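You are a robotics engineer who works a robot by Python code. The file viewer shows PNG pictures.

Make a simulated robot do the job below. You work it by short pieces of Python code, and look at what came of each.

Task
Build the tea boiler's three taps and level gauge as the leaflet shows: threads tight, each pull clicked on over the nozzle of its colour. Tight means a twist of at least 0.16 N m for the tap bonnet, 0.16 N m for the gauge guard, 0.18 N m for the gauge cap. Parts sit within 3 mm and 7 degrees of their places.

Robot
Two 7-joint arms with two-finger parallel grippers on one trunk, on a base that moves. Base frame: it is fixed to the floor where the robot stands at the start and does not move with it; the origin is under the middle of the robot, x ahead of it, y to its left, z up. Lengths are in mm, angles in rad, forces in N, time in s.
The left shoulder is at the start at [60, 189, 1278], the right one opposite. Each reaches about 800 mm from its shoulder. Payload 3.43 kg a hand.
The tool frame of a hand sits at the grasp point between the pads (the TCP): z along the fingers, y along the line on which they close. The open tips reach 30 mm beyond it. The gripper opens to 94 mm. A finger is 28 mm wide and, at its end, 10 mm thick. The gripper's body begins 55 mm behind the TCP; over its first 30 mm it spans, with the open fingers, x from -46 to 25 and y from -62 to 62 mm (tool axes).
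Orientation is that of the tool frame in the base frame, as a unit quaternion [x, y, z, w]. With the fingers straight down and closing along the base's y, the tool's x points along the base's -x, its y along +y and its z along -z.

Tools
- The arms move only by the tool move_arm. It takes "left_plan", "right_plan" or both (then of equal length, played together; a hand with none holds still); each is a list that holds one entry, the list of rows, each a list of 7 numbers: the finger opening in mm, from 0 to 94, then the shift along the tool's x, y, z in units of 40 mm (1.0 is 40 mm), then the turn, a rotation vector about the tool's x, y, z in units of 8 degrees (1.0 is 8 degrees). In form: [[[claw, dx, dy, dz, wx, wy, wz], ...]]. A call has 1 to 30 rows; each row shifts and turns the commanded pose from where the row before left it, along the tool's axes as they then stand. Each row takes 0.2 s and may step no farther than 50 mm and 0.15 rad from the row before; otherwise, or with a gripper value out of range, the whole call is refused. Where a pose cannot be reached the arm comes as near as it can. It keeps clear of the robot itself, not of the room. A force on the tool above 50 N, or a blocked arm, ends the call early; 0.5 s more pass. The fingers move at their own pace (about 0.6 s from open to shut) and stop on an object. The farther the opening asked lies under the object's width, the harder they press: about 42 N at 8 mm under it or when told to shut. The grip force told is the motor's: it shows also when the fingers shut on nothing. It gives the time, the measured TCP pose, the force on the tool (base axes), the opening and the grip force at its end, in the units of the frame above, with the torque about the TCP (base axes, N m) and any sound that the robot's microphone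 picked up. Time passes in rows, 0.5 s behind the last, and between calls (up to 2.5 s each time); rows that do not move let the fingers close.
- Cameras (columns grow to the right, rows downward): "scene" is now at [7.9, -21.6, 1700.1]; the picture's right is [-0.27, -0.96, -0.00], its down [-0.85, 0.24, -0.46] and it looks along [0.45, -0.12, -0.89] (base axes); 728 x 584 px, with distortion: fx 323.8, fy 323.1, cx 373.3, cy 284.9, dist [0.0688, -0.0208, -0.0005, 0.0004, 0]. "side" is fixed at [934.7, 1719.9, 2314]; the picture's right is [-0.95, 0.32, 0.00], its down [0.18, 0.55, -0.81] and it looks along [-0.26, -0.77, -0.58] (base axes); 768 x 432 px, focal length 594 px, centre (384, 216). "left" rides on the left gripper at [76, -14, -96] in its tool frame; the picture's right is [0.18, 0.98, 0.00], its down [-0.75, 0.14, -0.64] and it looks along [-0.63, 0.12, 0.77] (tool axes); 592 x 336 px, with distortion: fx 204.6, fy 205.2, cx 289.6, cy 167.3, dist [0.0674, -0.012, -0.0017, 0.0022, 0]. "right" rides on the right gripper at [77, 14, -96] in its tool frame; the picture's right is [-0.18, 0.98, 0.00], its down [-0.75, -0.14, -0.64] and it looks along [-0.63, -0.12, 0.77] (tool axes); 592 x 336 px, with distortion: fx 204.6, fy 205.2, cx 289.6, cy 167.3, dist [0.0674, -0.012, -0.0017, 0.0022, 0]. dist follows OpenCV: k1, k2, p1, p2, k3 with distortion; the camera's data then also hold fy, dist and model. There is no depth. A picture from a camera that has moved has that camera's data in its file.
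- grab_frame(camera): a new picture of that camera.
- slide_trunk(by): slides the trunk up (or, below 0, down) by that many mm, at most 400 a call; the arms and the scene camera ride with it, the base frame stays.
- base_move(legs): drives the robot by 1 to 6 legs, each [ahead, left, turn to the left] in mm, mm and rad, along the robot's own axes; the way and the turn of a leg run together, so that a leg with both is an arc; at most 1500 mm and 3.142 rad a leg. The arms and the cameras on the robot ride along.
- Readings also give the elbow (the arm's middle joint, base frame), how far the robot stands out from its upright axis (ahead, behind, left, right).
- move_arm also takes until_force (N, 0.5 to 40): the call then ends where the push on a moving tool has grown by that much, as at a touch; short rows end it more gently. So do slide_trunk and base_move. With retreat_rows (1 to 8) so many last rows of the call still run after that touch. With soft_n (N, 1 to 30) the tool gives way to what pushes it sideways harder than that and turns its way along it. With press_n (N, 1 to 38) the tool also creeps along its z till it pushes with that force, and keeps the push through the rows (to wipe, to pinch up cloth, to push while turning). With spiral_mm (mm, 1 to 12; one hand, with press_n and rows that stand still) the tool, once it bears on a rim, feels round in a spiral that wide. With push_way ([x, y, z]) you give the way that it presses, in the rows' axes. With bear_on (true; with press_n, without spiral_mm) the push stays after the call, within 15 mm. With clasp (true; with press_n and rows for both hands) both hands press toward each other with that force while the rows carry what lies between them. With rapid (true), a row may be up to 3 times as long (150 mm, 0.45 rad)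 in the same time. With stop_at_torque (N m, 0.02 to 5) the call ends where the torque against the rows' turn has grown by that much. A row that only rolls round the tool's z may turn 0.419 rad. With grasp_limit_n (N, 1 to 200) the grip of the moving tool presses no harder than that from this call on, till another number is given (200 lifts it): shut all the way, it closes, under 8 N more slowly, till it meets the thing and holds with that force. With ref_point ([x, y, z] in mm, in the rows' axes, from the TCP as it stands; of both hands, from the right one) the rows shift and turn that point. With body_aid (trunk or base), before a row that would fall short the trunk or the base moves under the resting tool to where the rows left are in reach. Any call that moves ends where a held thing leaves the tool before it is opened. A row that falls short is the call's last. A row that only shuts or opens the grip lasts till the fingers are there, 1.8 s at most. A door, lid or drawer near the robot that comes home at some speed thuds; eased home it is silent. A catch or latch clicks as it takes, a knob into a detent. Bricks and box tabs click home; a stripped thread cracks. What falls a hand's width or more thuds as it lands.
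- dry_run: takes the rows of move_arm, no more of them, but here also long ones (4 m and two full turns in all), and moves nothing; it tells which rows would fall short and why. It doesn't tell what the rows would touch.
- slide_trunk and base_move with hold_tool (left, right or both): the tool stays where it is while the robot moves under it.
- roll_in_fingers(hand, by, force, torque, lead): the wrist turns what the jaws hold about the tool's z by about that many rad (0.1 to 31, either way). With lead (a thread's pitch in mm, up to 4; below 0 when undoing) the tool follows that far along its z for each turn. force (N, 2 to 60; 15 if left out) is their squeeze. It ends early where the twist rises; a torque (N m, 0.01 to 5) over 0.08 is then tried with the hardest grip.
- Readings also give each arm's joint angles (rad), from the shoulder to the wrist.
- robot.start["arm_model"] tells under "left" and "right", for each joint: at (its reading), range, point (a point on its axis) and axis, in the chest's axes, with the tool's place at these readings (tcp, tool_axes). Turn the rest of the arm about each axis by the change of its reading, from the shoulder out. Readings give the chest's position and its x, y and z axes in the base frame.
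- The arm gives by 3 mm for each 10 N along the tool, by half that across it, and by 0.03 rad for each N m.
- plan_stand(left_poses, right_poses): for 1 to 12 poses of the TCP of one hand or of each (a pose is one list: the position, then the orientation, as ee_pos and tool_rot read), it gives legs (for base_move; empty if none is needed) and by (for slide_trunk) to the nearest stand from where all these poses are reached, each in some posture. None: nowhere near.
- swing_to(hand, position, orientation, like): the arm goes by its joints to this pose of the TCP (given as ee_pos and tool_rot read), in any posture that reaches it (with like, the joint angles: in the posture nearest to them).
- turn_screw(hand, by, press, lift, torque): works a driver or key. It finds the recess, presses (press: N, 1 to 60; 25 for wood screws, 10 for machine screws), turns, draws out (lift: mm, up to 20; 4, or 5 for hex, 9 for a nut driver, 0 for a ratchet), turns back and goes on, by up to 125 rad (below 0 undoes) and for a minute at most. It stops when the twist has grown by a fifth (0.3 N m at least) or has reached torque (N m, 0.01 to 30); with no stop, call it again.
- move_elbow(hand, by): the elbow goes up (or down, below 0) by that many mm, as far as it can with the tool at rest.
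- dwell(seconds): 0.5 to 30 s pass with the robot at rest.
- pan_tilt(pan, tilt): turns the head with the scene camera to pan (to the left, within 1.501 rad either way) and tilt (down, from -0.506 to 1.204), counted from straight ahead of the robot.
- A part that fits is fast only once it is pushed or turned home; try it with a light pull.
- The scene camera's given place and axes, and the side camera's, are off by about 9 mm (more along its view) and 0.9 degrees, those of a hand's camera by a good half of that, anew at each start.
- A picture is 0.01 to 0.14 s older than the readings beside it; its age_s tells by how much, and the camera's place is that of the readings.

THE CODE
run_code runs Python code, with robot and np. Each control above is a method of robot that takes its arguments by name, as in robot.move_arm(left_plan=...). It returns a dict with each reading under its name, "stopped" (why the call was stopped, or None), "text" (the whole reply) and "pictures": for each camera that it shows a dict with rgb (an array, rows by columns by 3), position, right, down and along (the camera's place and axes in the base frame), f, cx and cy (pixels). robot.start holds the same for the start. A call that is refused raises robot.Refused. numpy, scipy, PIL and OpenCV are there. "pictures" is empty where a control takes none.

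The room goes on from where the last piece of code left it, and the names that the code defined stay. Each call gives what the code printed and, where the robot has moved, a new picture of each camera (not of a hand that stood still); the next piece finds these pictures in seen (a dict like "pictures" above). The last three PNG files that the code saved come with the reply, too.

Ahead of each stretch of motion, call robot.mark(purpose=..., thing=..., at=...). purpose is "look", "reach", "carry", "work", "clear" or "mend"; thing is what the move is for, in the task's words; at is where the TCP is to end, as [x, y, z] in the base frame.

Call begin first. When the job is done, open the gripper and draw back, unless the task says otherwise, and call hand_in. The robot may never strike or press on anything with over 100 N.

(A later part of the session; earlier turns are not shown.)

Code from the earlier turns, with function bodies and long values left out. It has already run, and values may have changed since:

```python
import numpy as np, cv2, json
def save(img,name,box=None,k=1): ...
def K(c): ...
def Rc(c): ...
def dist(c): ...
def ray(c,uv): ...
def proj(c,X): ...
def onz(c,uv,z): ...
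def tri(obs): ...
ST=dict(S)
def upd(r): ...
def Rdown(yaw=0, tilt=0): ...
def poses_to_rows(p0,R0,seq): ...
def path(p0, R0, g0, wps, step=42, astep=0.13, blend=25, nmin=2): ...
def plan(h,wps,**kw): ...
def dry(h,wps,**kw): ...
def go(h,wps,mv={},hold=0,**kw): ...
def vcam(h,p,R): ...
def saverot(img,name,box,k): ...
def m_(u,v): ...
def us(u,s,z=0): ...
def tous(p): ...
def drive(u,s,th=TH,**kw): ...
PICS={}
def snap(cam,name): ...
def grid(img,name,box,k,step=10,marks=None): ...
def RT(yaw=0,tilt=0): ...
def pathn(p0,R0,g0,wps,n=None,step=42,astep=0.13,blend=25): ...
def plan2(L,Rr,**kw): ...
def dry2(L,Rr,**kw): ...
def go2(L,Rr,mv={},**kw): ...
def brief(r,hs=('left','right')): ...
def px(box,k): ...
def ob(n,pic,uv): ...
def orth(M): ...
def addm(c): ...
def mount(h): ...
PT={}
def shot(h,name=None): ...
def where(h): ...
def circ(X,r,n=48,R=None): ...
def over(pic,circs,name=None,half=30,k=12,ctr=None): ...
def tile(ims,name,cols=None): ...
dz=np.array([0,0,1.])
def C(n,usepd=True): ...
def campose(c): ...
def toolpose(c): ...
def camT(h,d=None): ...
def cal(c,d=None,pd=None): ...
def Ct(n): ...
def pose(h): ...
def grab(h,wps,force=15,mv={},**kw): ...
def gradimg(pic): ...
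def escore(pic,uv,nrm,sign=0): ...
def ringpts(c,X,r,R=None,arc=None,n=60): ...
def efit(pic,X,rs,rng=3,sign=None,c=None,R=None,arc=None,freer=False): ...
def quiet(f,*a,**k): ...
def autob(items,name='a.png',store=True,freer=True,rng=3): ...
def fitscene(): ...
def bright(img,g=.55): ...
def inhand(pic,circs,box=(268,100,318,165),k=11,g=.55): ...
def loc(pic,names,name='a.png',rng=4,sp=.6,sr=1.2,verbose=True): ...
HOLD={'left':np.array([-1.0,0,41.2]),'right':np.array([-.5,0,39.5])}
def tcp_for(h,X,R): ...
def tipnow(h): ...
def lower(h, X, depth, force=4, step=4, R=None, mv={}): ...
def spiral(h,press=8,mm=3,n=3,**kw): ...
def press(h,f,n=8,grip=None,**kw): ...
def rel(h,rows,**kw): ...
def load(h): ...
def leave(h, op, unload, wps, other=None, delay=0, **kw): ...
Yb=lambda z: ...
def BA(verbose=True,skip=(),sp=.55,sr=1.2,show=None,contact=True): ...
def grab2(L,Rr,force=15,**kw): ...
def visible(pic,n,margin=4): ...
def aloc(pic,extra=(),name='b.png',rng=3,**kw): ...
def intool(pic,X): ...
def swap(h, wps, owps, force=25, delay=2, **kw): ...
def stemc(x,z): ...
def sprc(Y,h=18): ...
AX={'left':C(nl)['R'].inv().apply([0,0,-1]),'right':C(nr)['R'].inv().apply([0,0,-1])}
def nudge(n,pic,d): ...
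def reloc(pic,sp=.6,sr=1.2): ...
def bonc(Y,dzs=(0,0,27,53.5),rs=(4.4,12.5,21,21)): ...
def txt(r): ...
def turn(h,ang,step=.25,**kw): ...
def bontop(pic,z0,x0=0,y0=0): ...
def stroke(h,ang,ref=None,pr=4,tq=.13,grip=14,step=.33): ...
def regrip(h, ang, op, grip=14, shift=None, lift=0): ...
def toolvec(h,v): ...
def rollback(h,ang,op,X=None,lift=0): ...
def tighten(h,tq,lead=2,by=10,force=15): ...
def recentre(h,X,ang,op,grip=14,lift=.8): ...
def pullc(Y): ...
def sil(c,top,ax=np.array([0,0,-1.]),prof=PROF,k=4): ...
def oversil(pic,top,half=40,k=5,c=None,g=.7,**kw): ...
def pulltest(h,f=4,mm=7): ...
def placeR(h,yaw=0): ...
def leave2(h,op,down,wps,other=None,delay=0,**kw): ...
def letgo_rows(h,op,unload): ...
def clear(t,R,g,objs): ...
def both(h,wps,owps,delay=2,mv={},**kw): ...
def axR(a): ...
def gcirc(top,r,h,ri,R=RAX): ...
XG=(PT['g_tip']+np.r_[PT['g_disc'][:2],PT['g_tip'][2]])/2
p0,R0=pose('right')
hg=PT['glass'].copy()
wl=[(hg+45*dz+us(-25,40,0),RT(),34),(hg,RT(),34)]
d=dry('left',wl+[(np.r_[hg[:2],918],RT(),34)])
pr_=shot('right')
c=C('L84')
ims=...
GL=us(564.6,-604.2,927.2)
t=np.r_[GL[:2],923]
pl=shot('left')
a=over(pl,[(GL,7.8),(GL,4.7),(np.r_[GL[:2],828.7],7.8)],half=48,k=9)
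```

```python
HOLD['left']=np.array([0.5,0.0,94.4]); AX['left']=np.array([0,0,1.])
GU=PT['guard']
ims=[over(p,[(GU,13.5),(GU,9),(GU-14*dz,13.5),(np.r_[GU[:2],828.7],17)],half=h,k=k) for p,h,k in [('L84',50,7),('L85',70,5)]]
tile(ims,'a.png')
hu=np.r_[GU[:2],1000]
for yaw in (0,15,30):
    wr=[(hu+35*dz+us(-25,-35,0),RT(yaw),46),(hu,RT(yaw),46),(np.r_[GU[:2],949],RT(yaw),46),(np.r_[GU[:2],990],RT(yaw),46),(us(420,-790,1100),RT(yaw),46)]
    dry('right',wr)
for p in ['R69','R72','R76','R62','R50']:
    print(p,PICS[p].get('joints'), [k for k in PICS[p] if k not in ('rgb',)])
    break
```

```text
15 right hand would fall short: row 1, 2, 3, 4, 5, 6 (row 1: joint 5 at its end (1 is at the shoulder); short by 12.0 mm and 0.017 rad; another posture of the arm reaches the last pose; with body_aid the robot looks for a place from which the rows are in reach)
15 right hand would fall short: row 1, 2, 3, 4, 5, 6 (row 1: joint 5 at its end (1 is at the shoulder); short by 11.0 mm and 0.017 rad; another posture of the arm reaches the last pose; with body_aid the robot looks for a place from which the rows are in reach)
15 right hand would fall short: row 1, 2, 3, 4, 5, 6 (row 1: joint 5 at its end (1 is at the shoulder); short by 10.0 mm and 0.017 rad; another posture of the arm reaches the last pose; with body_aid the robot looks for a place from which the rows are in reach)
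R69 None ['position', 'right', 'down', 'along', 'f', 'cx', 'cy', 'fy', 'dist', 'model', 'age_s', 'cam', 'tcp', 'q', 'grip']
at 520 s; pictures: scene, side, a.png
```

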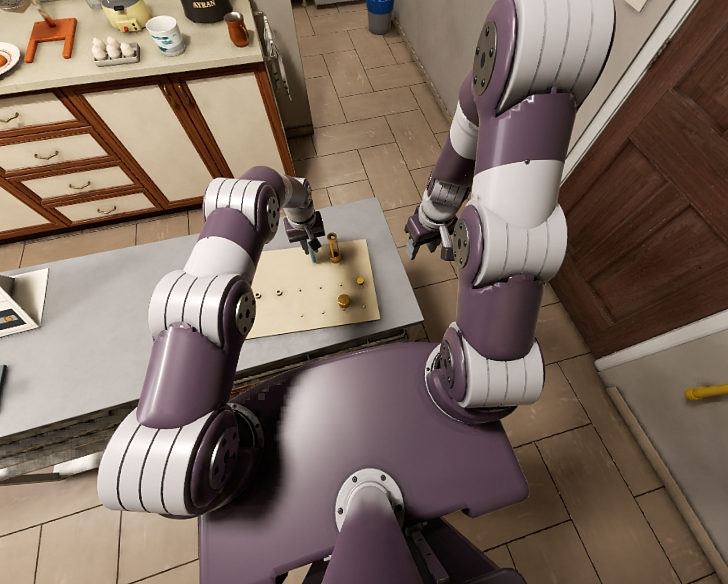

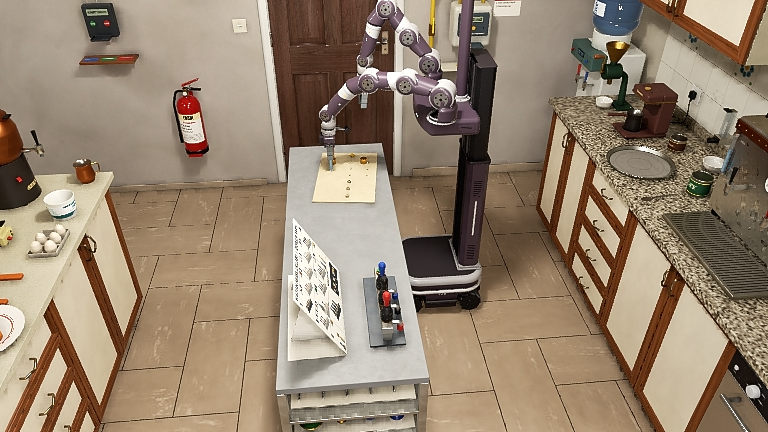

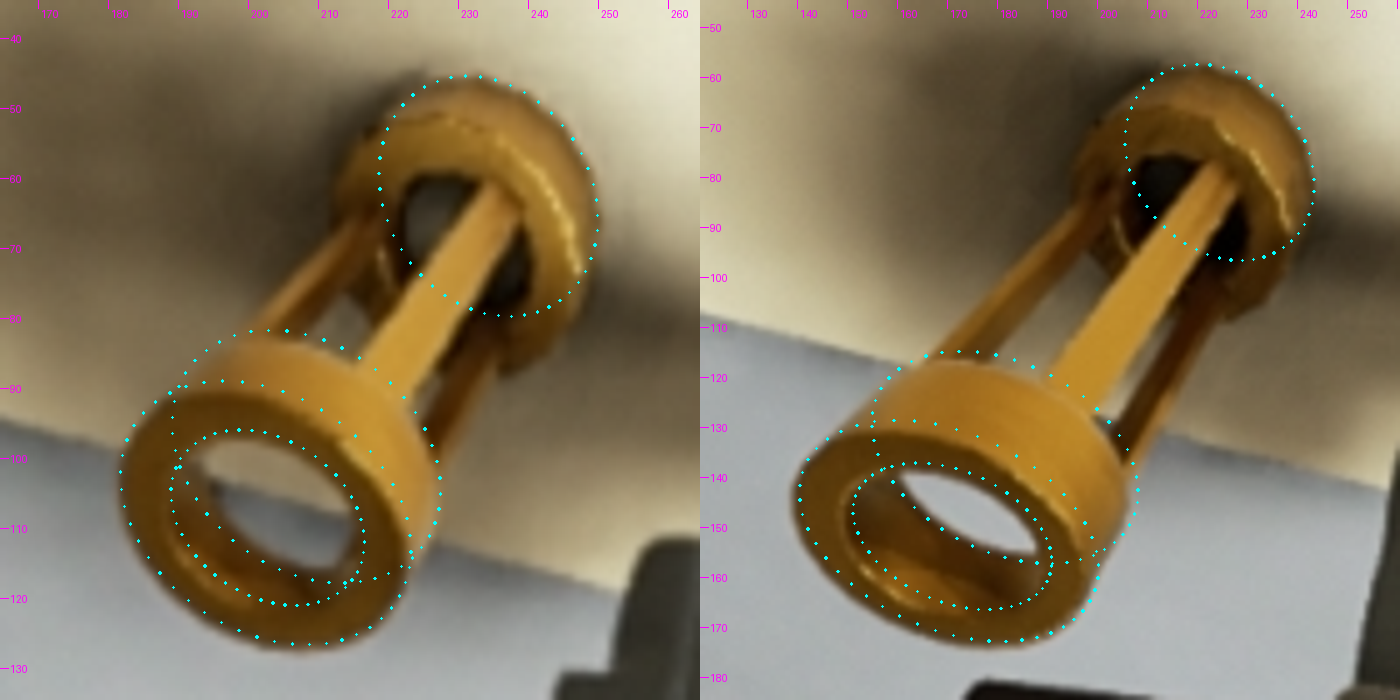

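```python
JL=np.array(ST['left_joint angles']); print(JL.tolist())
p0,_=pose('left')
wl=[(p0+62*dz,RT(),0),(us(404,-400,1135),RT(),0)]
d=dry('left',wl,step=36,blend=22)
robot.mark(purpose='carry',thing='glass',at=[float(x) for x in us(404,-400,1135)])
if 'every row' in d['text']:
    r=go('left',wl,step=36,blend=22)
    pl=shot('left'); print(pl)
    a=inhand(pl,[(np.array([0.5,0,-4.1]),7.8),(np.array([0.5,0,-4.1]),4.7),(HOLD['left'],7.8),(HOLD['left'],4.7)],box=(255,85,330,175),k=10,g=.8); tile([a],'a.png')
```

```text
[-0.347, 1.323, 0.089, 1.002, 0.0, 0.724, 0.344]
12 every row is in reach
t 523.5 stopped None []
  left us [ 401.5 -399.4 1136.5] yaw -0.1 z [0.002, 0.0, -1.0] F [0.  0.4 0. ] M [0.02, 0.02, 0.03] grip 15.4 12.8
   {"left joints allow a turn about the tool's z of": [2.793, -2.967]}
L86
at 524 s; pictures: scene, left, side, a.png
```

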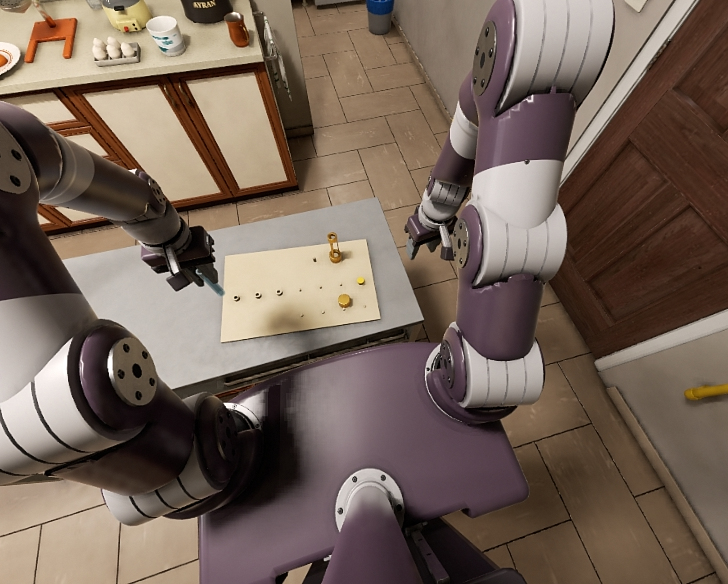

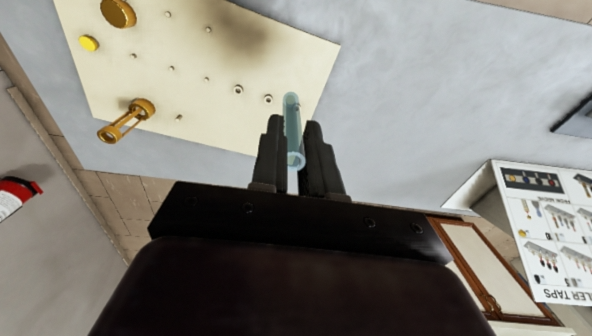

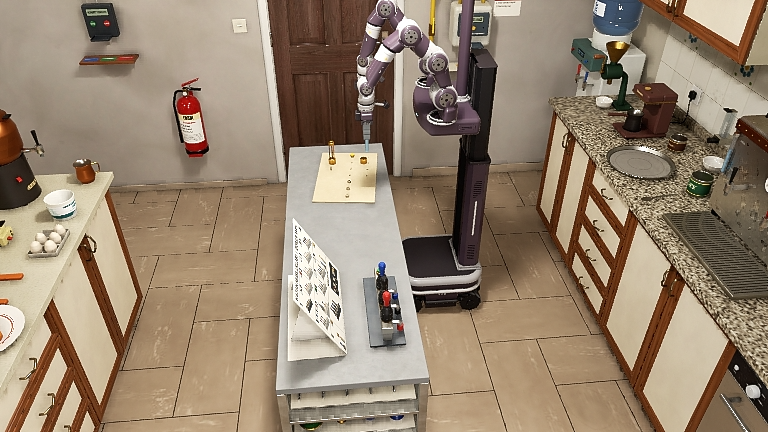

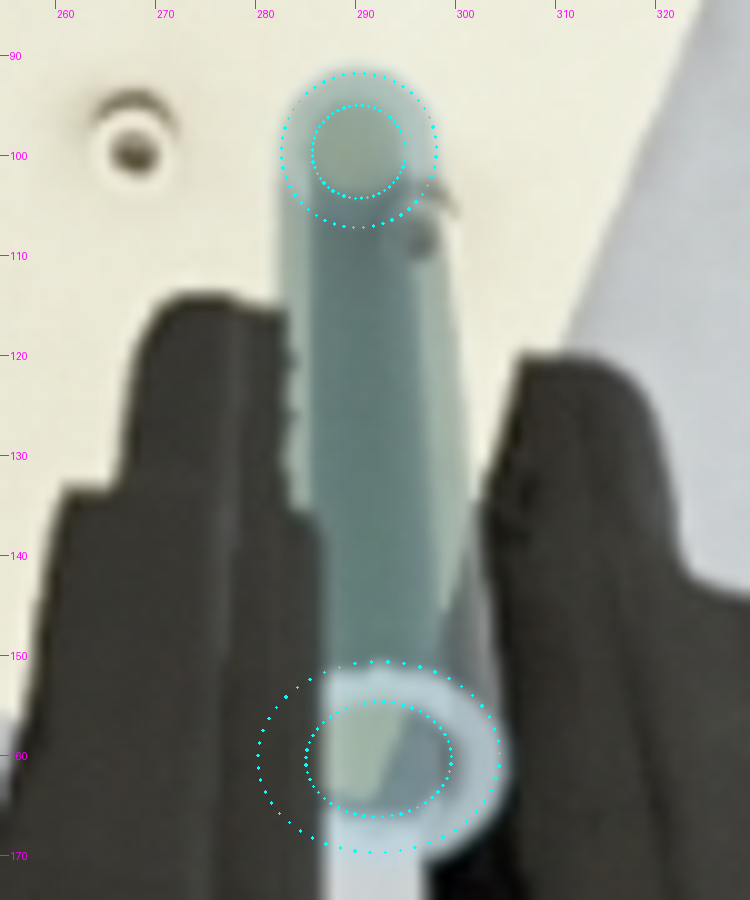

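```python
HOLD['left']=np.array([0.9,-0.1,94.4])
GU=us(556.9,-668.9,946.5)
hu=np.r_[GU[:2],1030]
robot.mark(purpose='reach',thing='gauge guard',at=[float(x) for x in np.r_[GU[:2],949]])
r=upd(robot.swing_to(hand='right',position=[float(x) for x in hu],orientation=[float(x) for x in RT().as_quat()],like=[0.3,1.15,0.09,1.15,0,0.75,-0.3])); brief(r)
print(ST['right_joint angles'])
pr_=shot('right'); print(pr_); where('right')
a=over(pr_,[(GU,13.2),(GU,9),(GU-14*dz,13.2),(np.r_[GU[:2],828.7],16.5)],half=40,k=10); tile([a],'a.png')
```

```text
t 527.5 stopped None []
  left us [ 401.7 -398.7 1134.8] yaw -0.1 z [0.002, -0.002, -1.0] F [0.1 0.5 0. ] M [-0.01, 0.05, 0.0] grip 15.4 12.1
  right us [ 556.8 -669.6 1028.9] yaw 0.2 z [0.0, -0.004, -1.0] F [ 0.4 -0.1  0.5] M [-0.0, 0.02, 0.0] grip 43.3 0.1
[-0.272, 1.159, -0.248, 1.491, -0.003, 0.737, 0.274]
R78
  true right [556.64, -669.24, 1029.29] yaw 0.15 z [-0.0, -0.0029, -1.0]
at 528 s; pictures: scene, right, side, a.png
```

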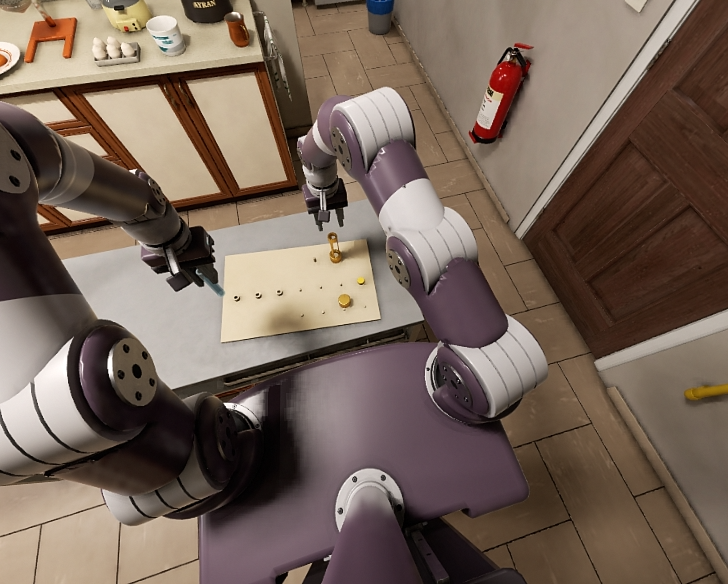

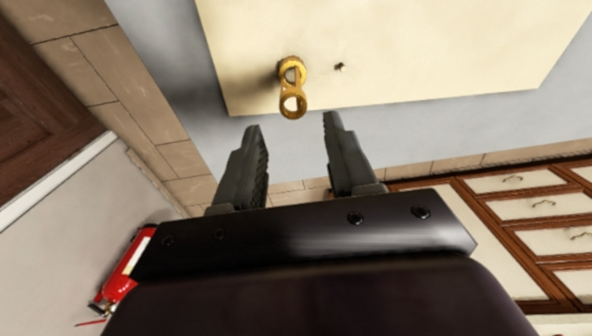

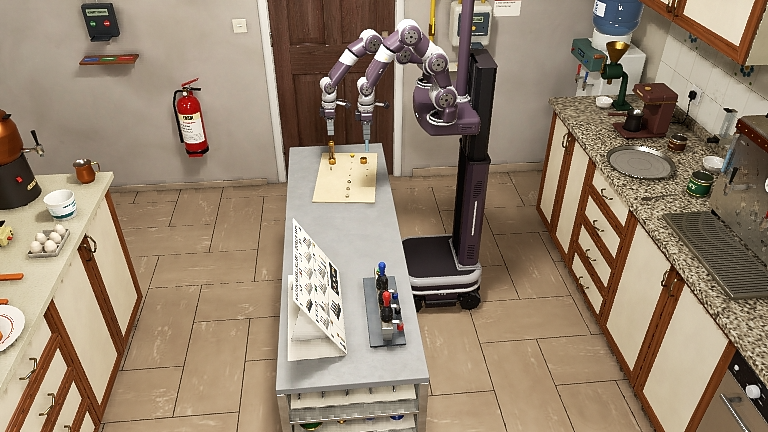

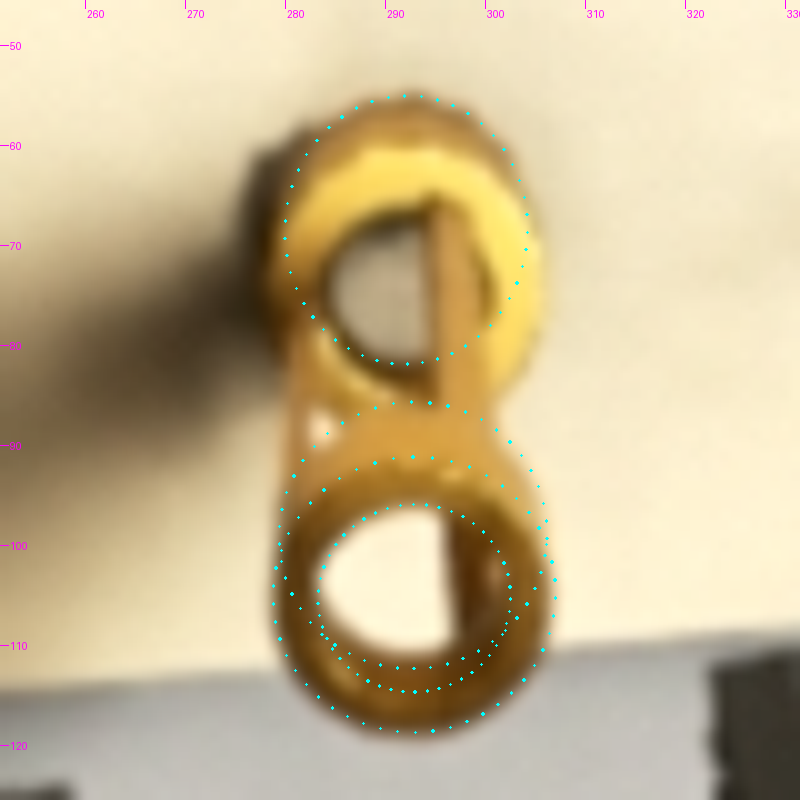

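```python
t=np.r_[GU[:2],950]
r=grab('right',[(t,RT(),42)],force=25,step=24)
where('right'); pr_=shot('right'); print(pr_,intool(pr_,GU),intool(pr_,np.r_[GU[:2],828.7]))
a=over(pr_,[(GU,13.2),(GU,9),(GU-14*dz,13.2),(np.r_[GU[:2],828.7],16.5)],half=56,k=8); tile([a],'a.png')
```

```text
t 530.0 stopped None []
  right us [ 557.5 -670.1  949.9] yaw -0.3 z [0.002, 0.002, -1.0] F [ 0.3 -0.2 -0.3] M [-0.07, -0.02, -0.01] grip 26.7 25.4
   {'left_mean force': [0.08, -0.1, -0.19], 'right_mean force': [0.16, -0.02, 0.08], "right joints allow a turn about the tool's z of": [2.618, -3.142]}
  true right [557.43, -669.25, 949.77] yaw -0.34 z [0.0014, 0.0023, -1.0]
R79 [0.5 0.3 3.3] [  0.7   0.1 121.1]
at 530 s; pictures: scene, right, side, a.png
```

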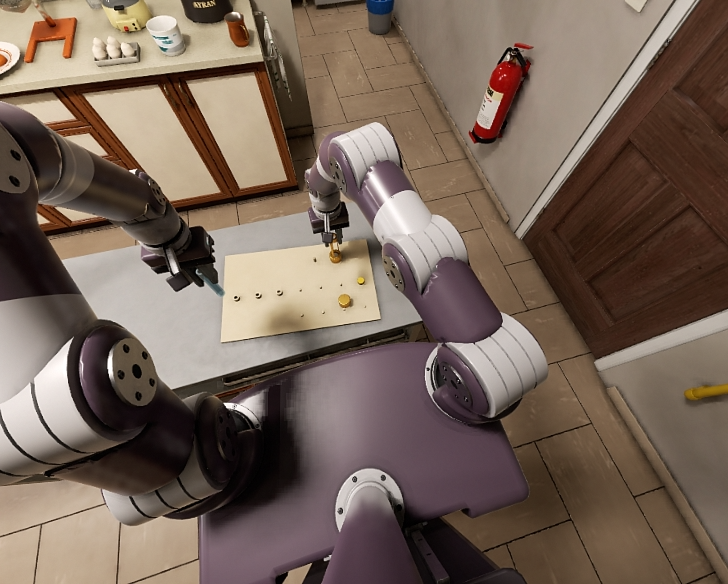

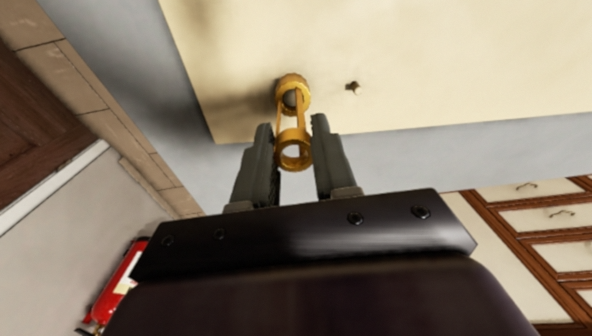

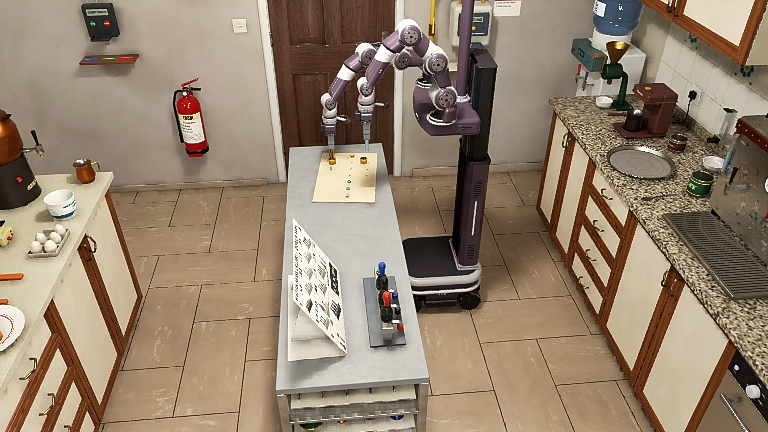

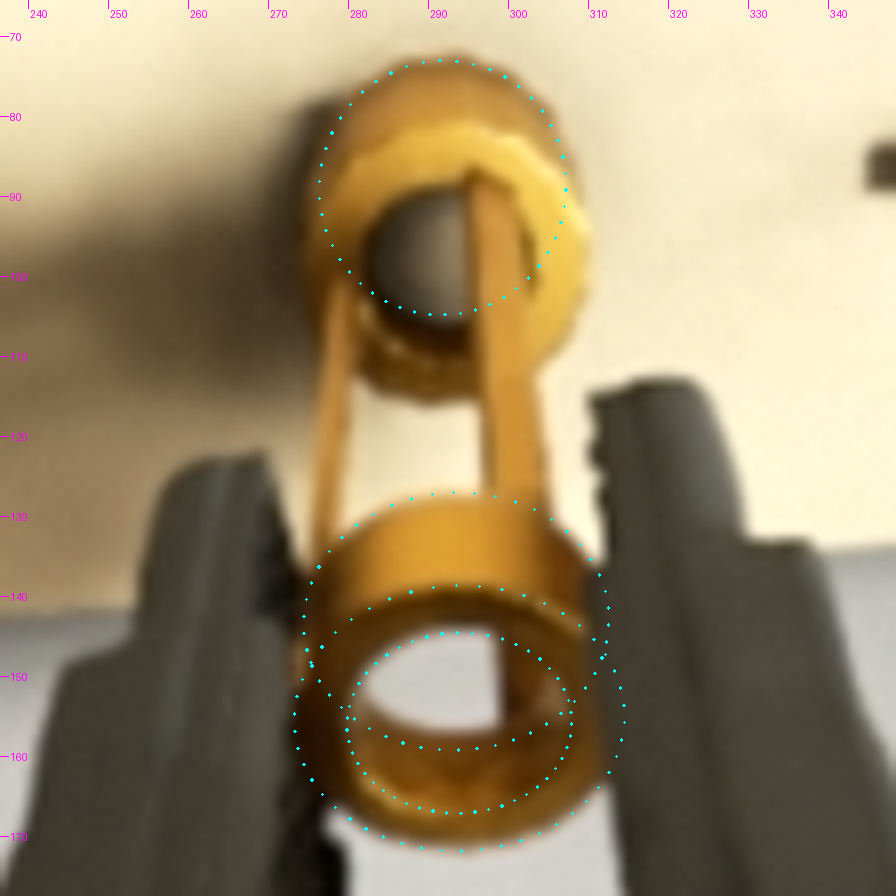

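```python
HOLD['right']=np.array([0.7,0.1,121.1]); AX['right']=np.array([0,0,1.])
print(ST['left_joint angles'],ST['right_joint angles'])
p0,_=pose('right')
wr=[(p0+55*dz,RT(),0),(us(425,-850,1125),RT(),0)]
d=dry('right',wr,step=36,blend=22)
robot.mark(purpose='carry',thing='gauge guard',at=[float(x) for x in us(425,-850,1125)])
if 'every row' in d['text']:
    r=go('right',wr,step=36,blend=22)
    print(ST['right_joint angles'])
    robot.mark(purpose='carry',thing='glass',at=[float(x) for x in tcp_for('left',PT['g_disc']+7*dz,RT())])
    r=drive(-10,240)
    pl=shot('left'); pr_=shot('right'); print(pl,pr_); where('left'); where('right')
```

```text
[0.082, 0.26, 0.29, 2.023, 0.002, 0.567, -0.089] [-0.271, 1.325, -0.194, 1.374, 0.002, 0.634, 0.278]
10 every row is in reach
t 533.2 stopped None []
  right us [ 425.6 -849.  1126. ] yaw 0.2 z [-0.002, 0.002, -1.0] F [-0.3 -0.5 -2. ] M [-0.01, -0.01, -0.02] grip 26.7 25.0
   {"right joints allow a turn about the tool's z of": [3.142, -2.793]}
[0.129, 0.553, -0.112, 2.147, 0.003, 0.553, -0.133]
t 537.6 stopped None []
  left us [ 383.2  450.3 1134.7] yaw -0.6 z [-0.002, -0.004, -1.0] F [-0.4  0.  -0.7] M [-0.03, 0.01, -0.03] grip 15.4 12.0
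  right us [ 403.1    0.1 1126.1] yaw -0.4 z [-0.002, 0.002, -1.0] F [ 0.2  0.  -1.8] M [0.01, 0.05, -0.01] grip 26.7 25.2
base [ -9.  233.8   0. ] -13.235325067522018
L87 R80
  true left [382.91, 450.42, 1133.98] yaw -0.57 z [-0.0013, -0.0032, -1.0]
  true right [403.53, -0.14, 1125.88] yaw -0.35 z [-0.0021, 0.0009, -1.0]
at 538 s; pictures: scene, right, left, side
```

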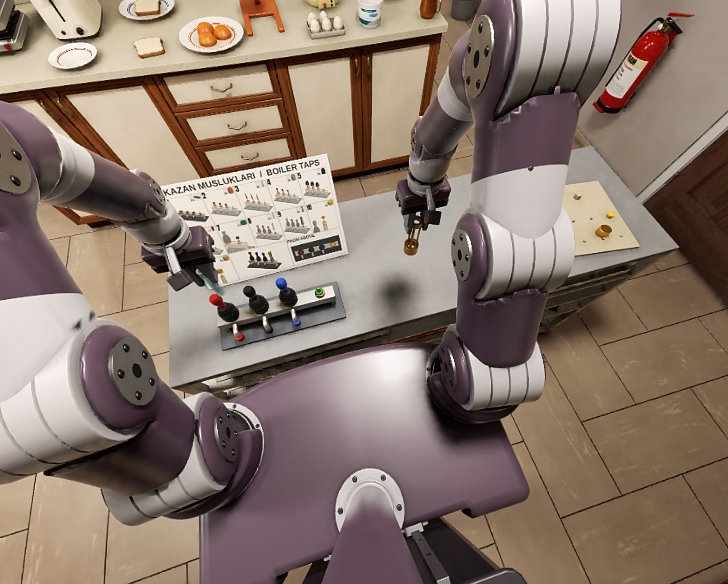

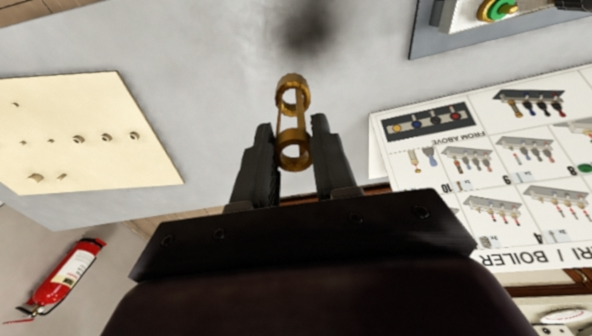

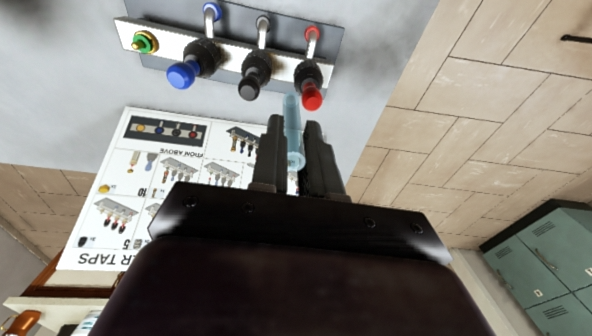

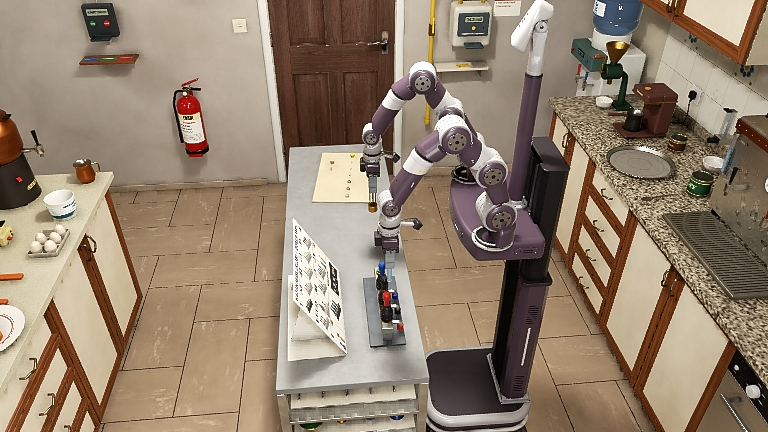

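```python
hl=tcp_for('left',XG+26*dz,RT())
wl=[(us(397,255,1128),RT(),0),(hl,RT(),0)]
d=dry('left',wl,step=34,blend=24)
if 'every row' in d['text']:
    r=go('left',wl,step=34,blend=24)
    pl=shot('left'); print(pl); where('left'); print(tous(tipnow('left')-XG))
    a=over(pl,[(PT['g_disc'],13.0),(XG,4),(PT['g_disc']+7*dz,10.1)],half=26,k=14)
    b=inhand(pl,[(HOLD['left'],7.8),(HOLD['left'],4.7)],box=(264,66,316,118),k=14,g=.8); tile([a,b],'a.png')
```

```text
10 every row is in reach
t 540.6 stopped None []
  left us [ 399.9  247.4 1051.4] yaw 0.1 z [-0.0, 0.004, -1.0] F [0.  0.  0.4] M [0.03, 0.04, 0.03] grip 15.4 11.8
   {"left joints allow a turn about the tool's z of": [3.491, -2.443]}
L88
  true left [399.9, 247.13, 1051.25] yaw 0.05 z [-0.0001, 0.0049, -1.0]
[ 1.3 -1.  27.2]
at 541 s; pictures: scene, right, left, side, a.png
```

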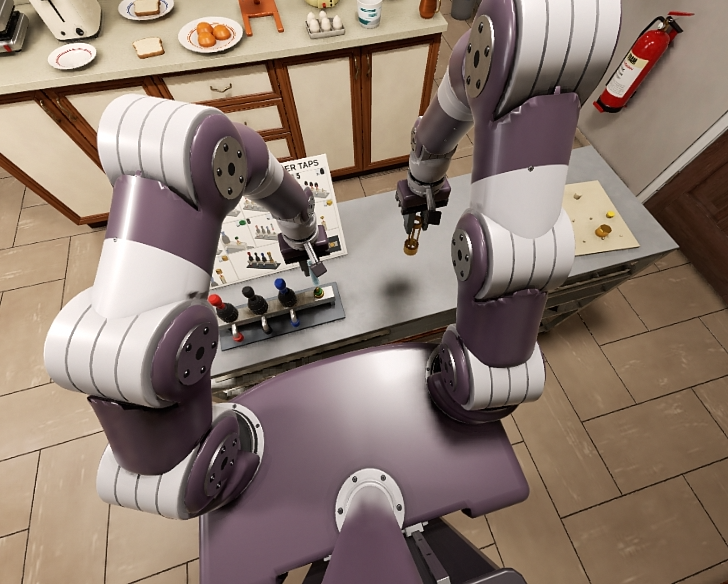

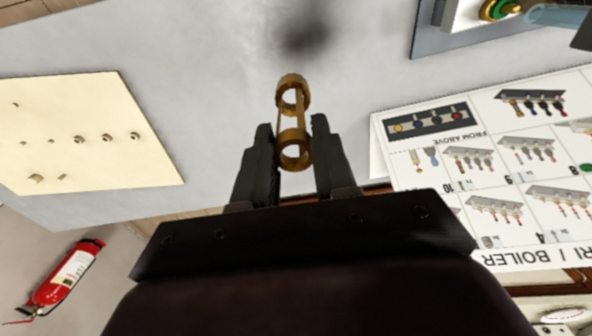

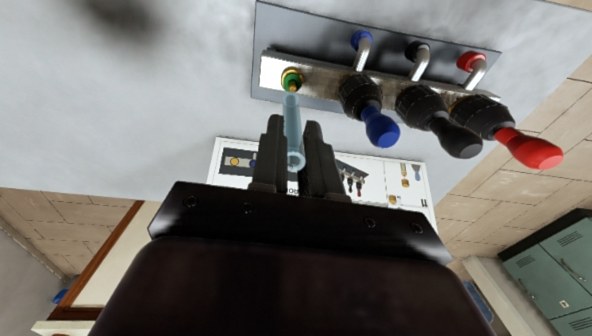

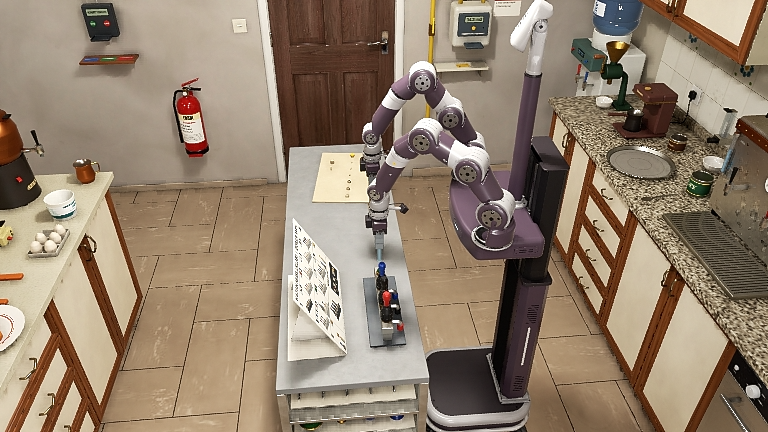

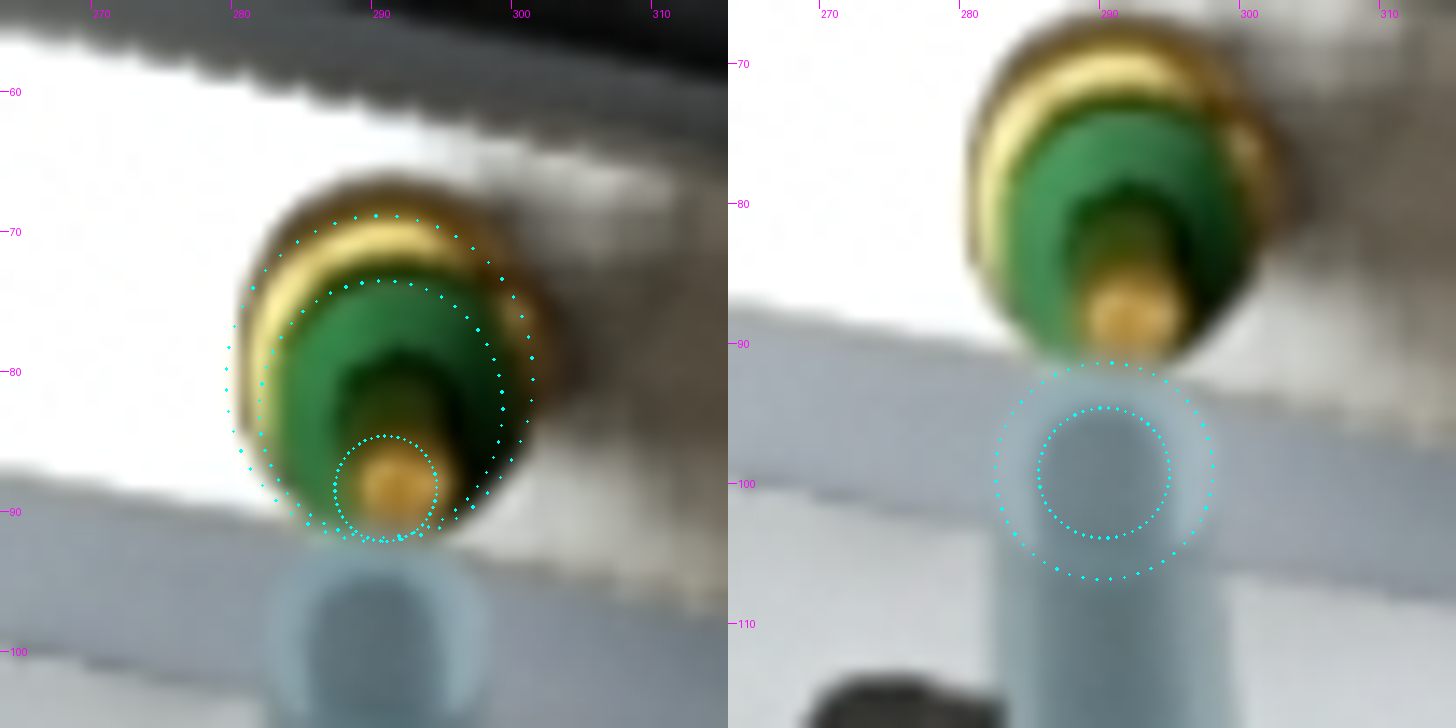

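```python
c=C('L88'); XL=np.array(onz(c,proj(c,XG)[0]+np.array([1.2,-0.2]),XG[2])); print(tous(XL-XG))
r=go('left',[(tcp_for('left',XL+5*dz,RT()),RT(),0)],step=14)
pl=shot('left'); print(pl); where('left'); print(tous(tipnow('left')-XL))
DL=XL-XG
a=over(pl,[(PT['g_disc']+DL,13.0),(XL,4),(PT['g_disc']+DL+7*dz,10.1)],half=26,k=14)
b=inhand(pl,[(HOLD['left'],7.8),(HOLD['left'],4.7)],box=(264,66,316,118),k=14,g=.8); tile([a,b],'a.png')
```

```text
[-0.5  1.3  0. ]
t 541.6 stopped None []
  left us [ 399.   249.2 1029.5] yaw 0.1 z [0.0, -0.002, -1.0] F [ 0.3  0.7 -0.5] M [0.0, -0.02, -0.05] grip 15.4 12.7
   {"left joints allow a turn about the tool's z of": [3.491, -2.443]}
L89
  true left [399.12, 249.27, 1028.47] yaw 0.04 z [0.0019, -0.0022, -1.0]
[ 1.2 -0.8  4.5]
at 542 s; pictures: scene, left, side, a.png
```

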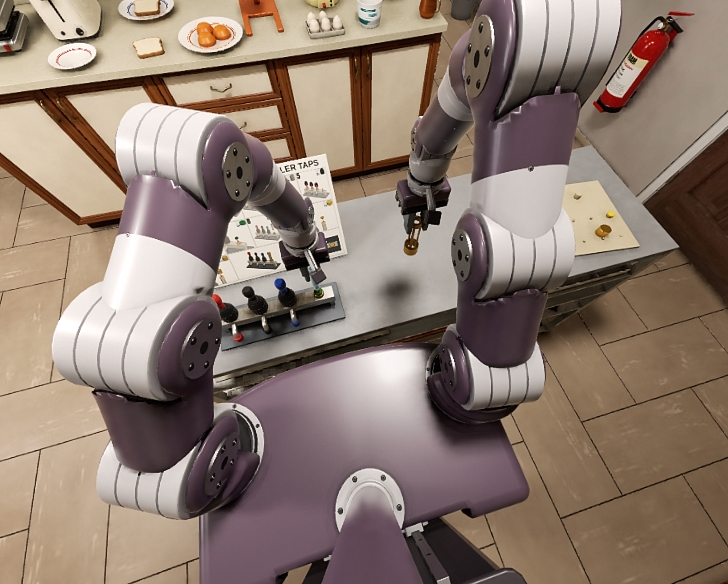

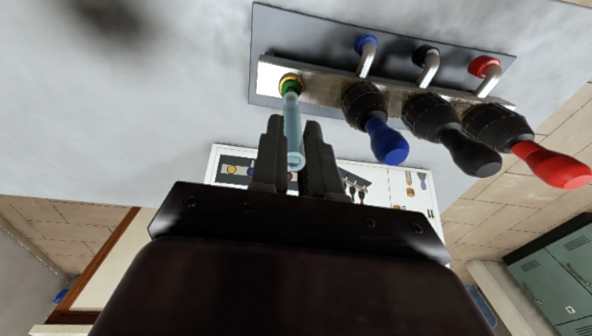

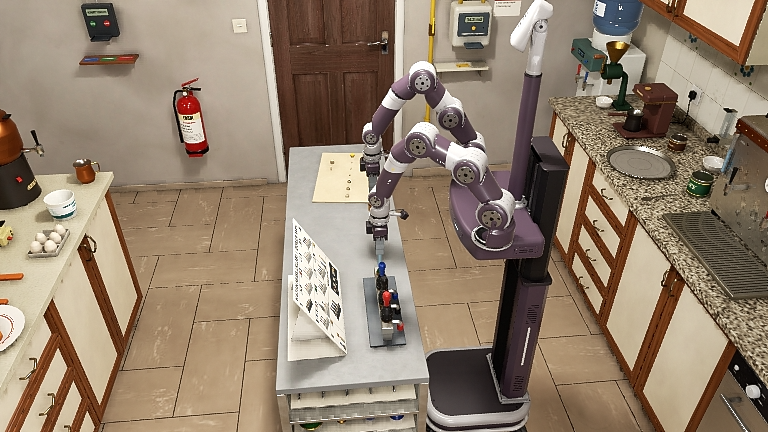

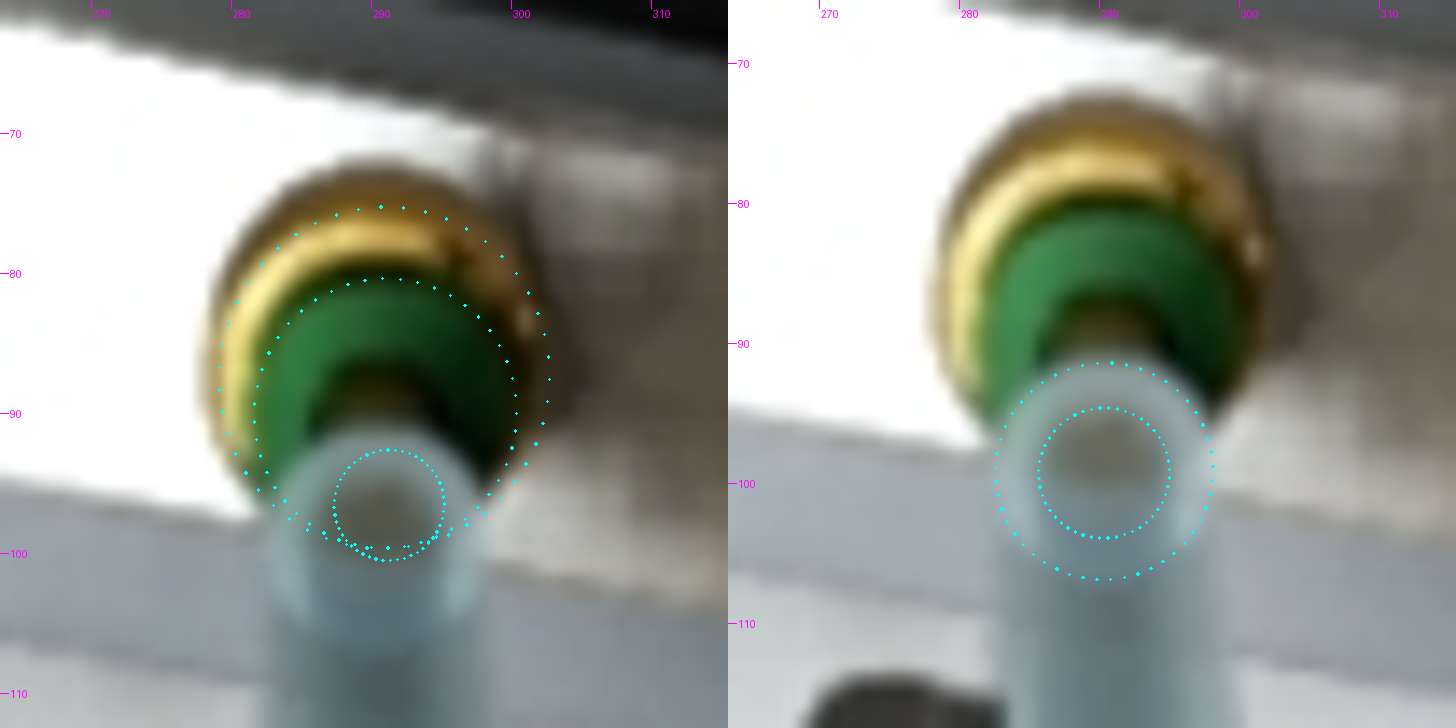

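```python
XL2=tipnow('left')+us(-0.85,0.3,0); XL2[2]=XG[2]
r=lower('left',XL2,20,force=4,step=3.5,R=RT())
pl=[k for k in PICS if k[0]=='L'][-1]; print('glass bottom z',tipnow('left')[2])
b=inhand(pl,[(HOLD['left'],7.8),(HOLD['left'],4.7)],box=(264,72,316,124),k=14,g=.8); tile([b],'a.png')
```

```text
t 543.7 stopped stopped in row 8 (left hand): the force on the tool changed by as much as was asked; the commanded pose now lies on the row's line, as far along as the tool got []
  left us [ 397.9  250.1 1009. ] yaw 0.1 z [0.0, -0.002, -1.0] F [-0.1 -0.  -0.6] M [0.02, 0.0, 0.03] grip 15.4 12.3
   {"left joints allow a turn about the tool's z of": [3.491, -2.443], 'stopped in row 8 (left hand)': "the force on the tool changed by as much as was asked; the commanded pose now lies on the row's line, as far along as the tool got"}
L90 tip - target [ -0.6   0.8 -14.8]
glass bottom z 914.8072392110168
at 544 s; pictures: scene, left, side, a.png
```

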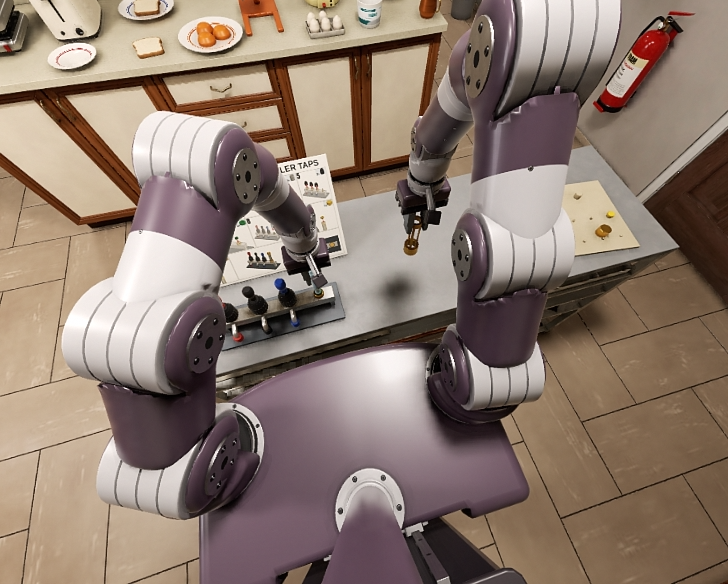

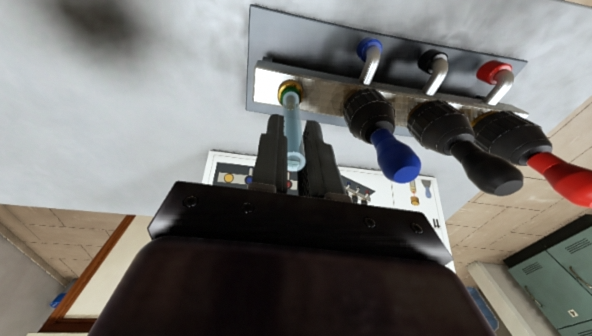

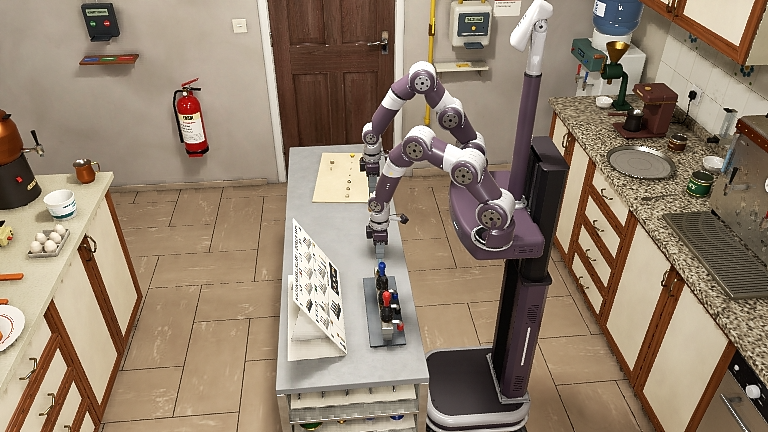

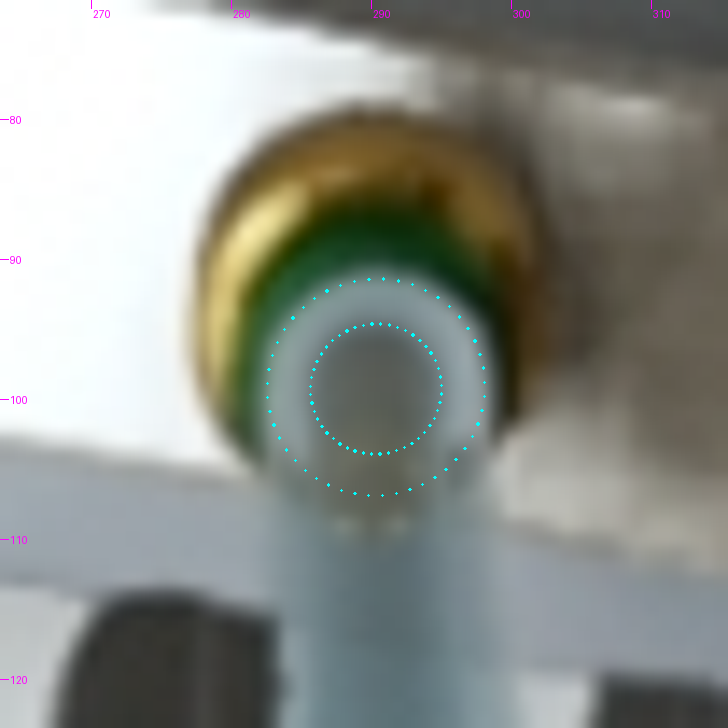

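```python
robot.mark(purpose='work',thing='glass',at=[float(x) for x in pose('left')[0]-2*dz])
r=press('left',6,n=6)
pl=shot('left'); print(pl,'glass bottom z',tipnow('left')[2])
b=inhand(pl,[(HOLD['left'],7.8),(HOLD['left'],4.7),(np.array([0.5,0.5,-4.1]),7.8)],box=(255,72,330,175),k=9,g=.8); tile([b],'a.png')
```

```text
t 545.1 stopped None []
  left us [ 397.9  250.2 1009. ] yaw 0.1 z [0.0, -0.002, -1.0] F [-1.1 -0.4  5.6] M [-0.06, 0.09, -0.04] grip 15.4 12.2
   {'left_mean force': [-1.26, -0.29, 5.66], 'right_mean force': [0.15, 0.16, -1.43], "left joints allow a turn about the tool's z of": [3.491, -2.443]}
[]
L91 glass bottom z 914.7844869994602
at 545 s; pictures: scene, side, a.png
```

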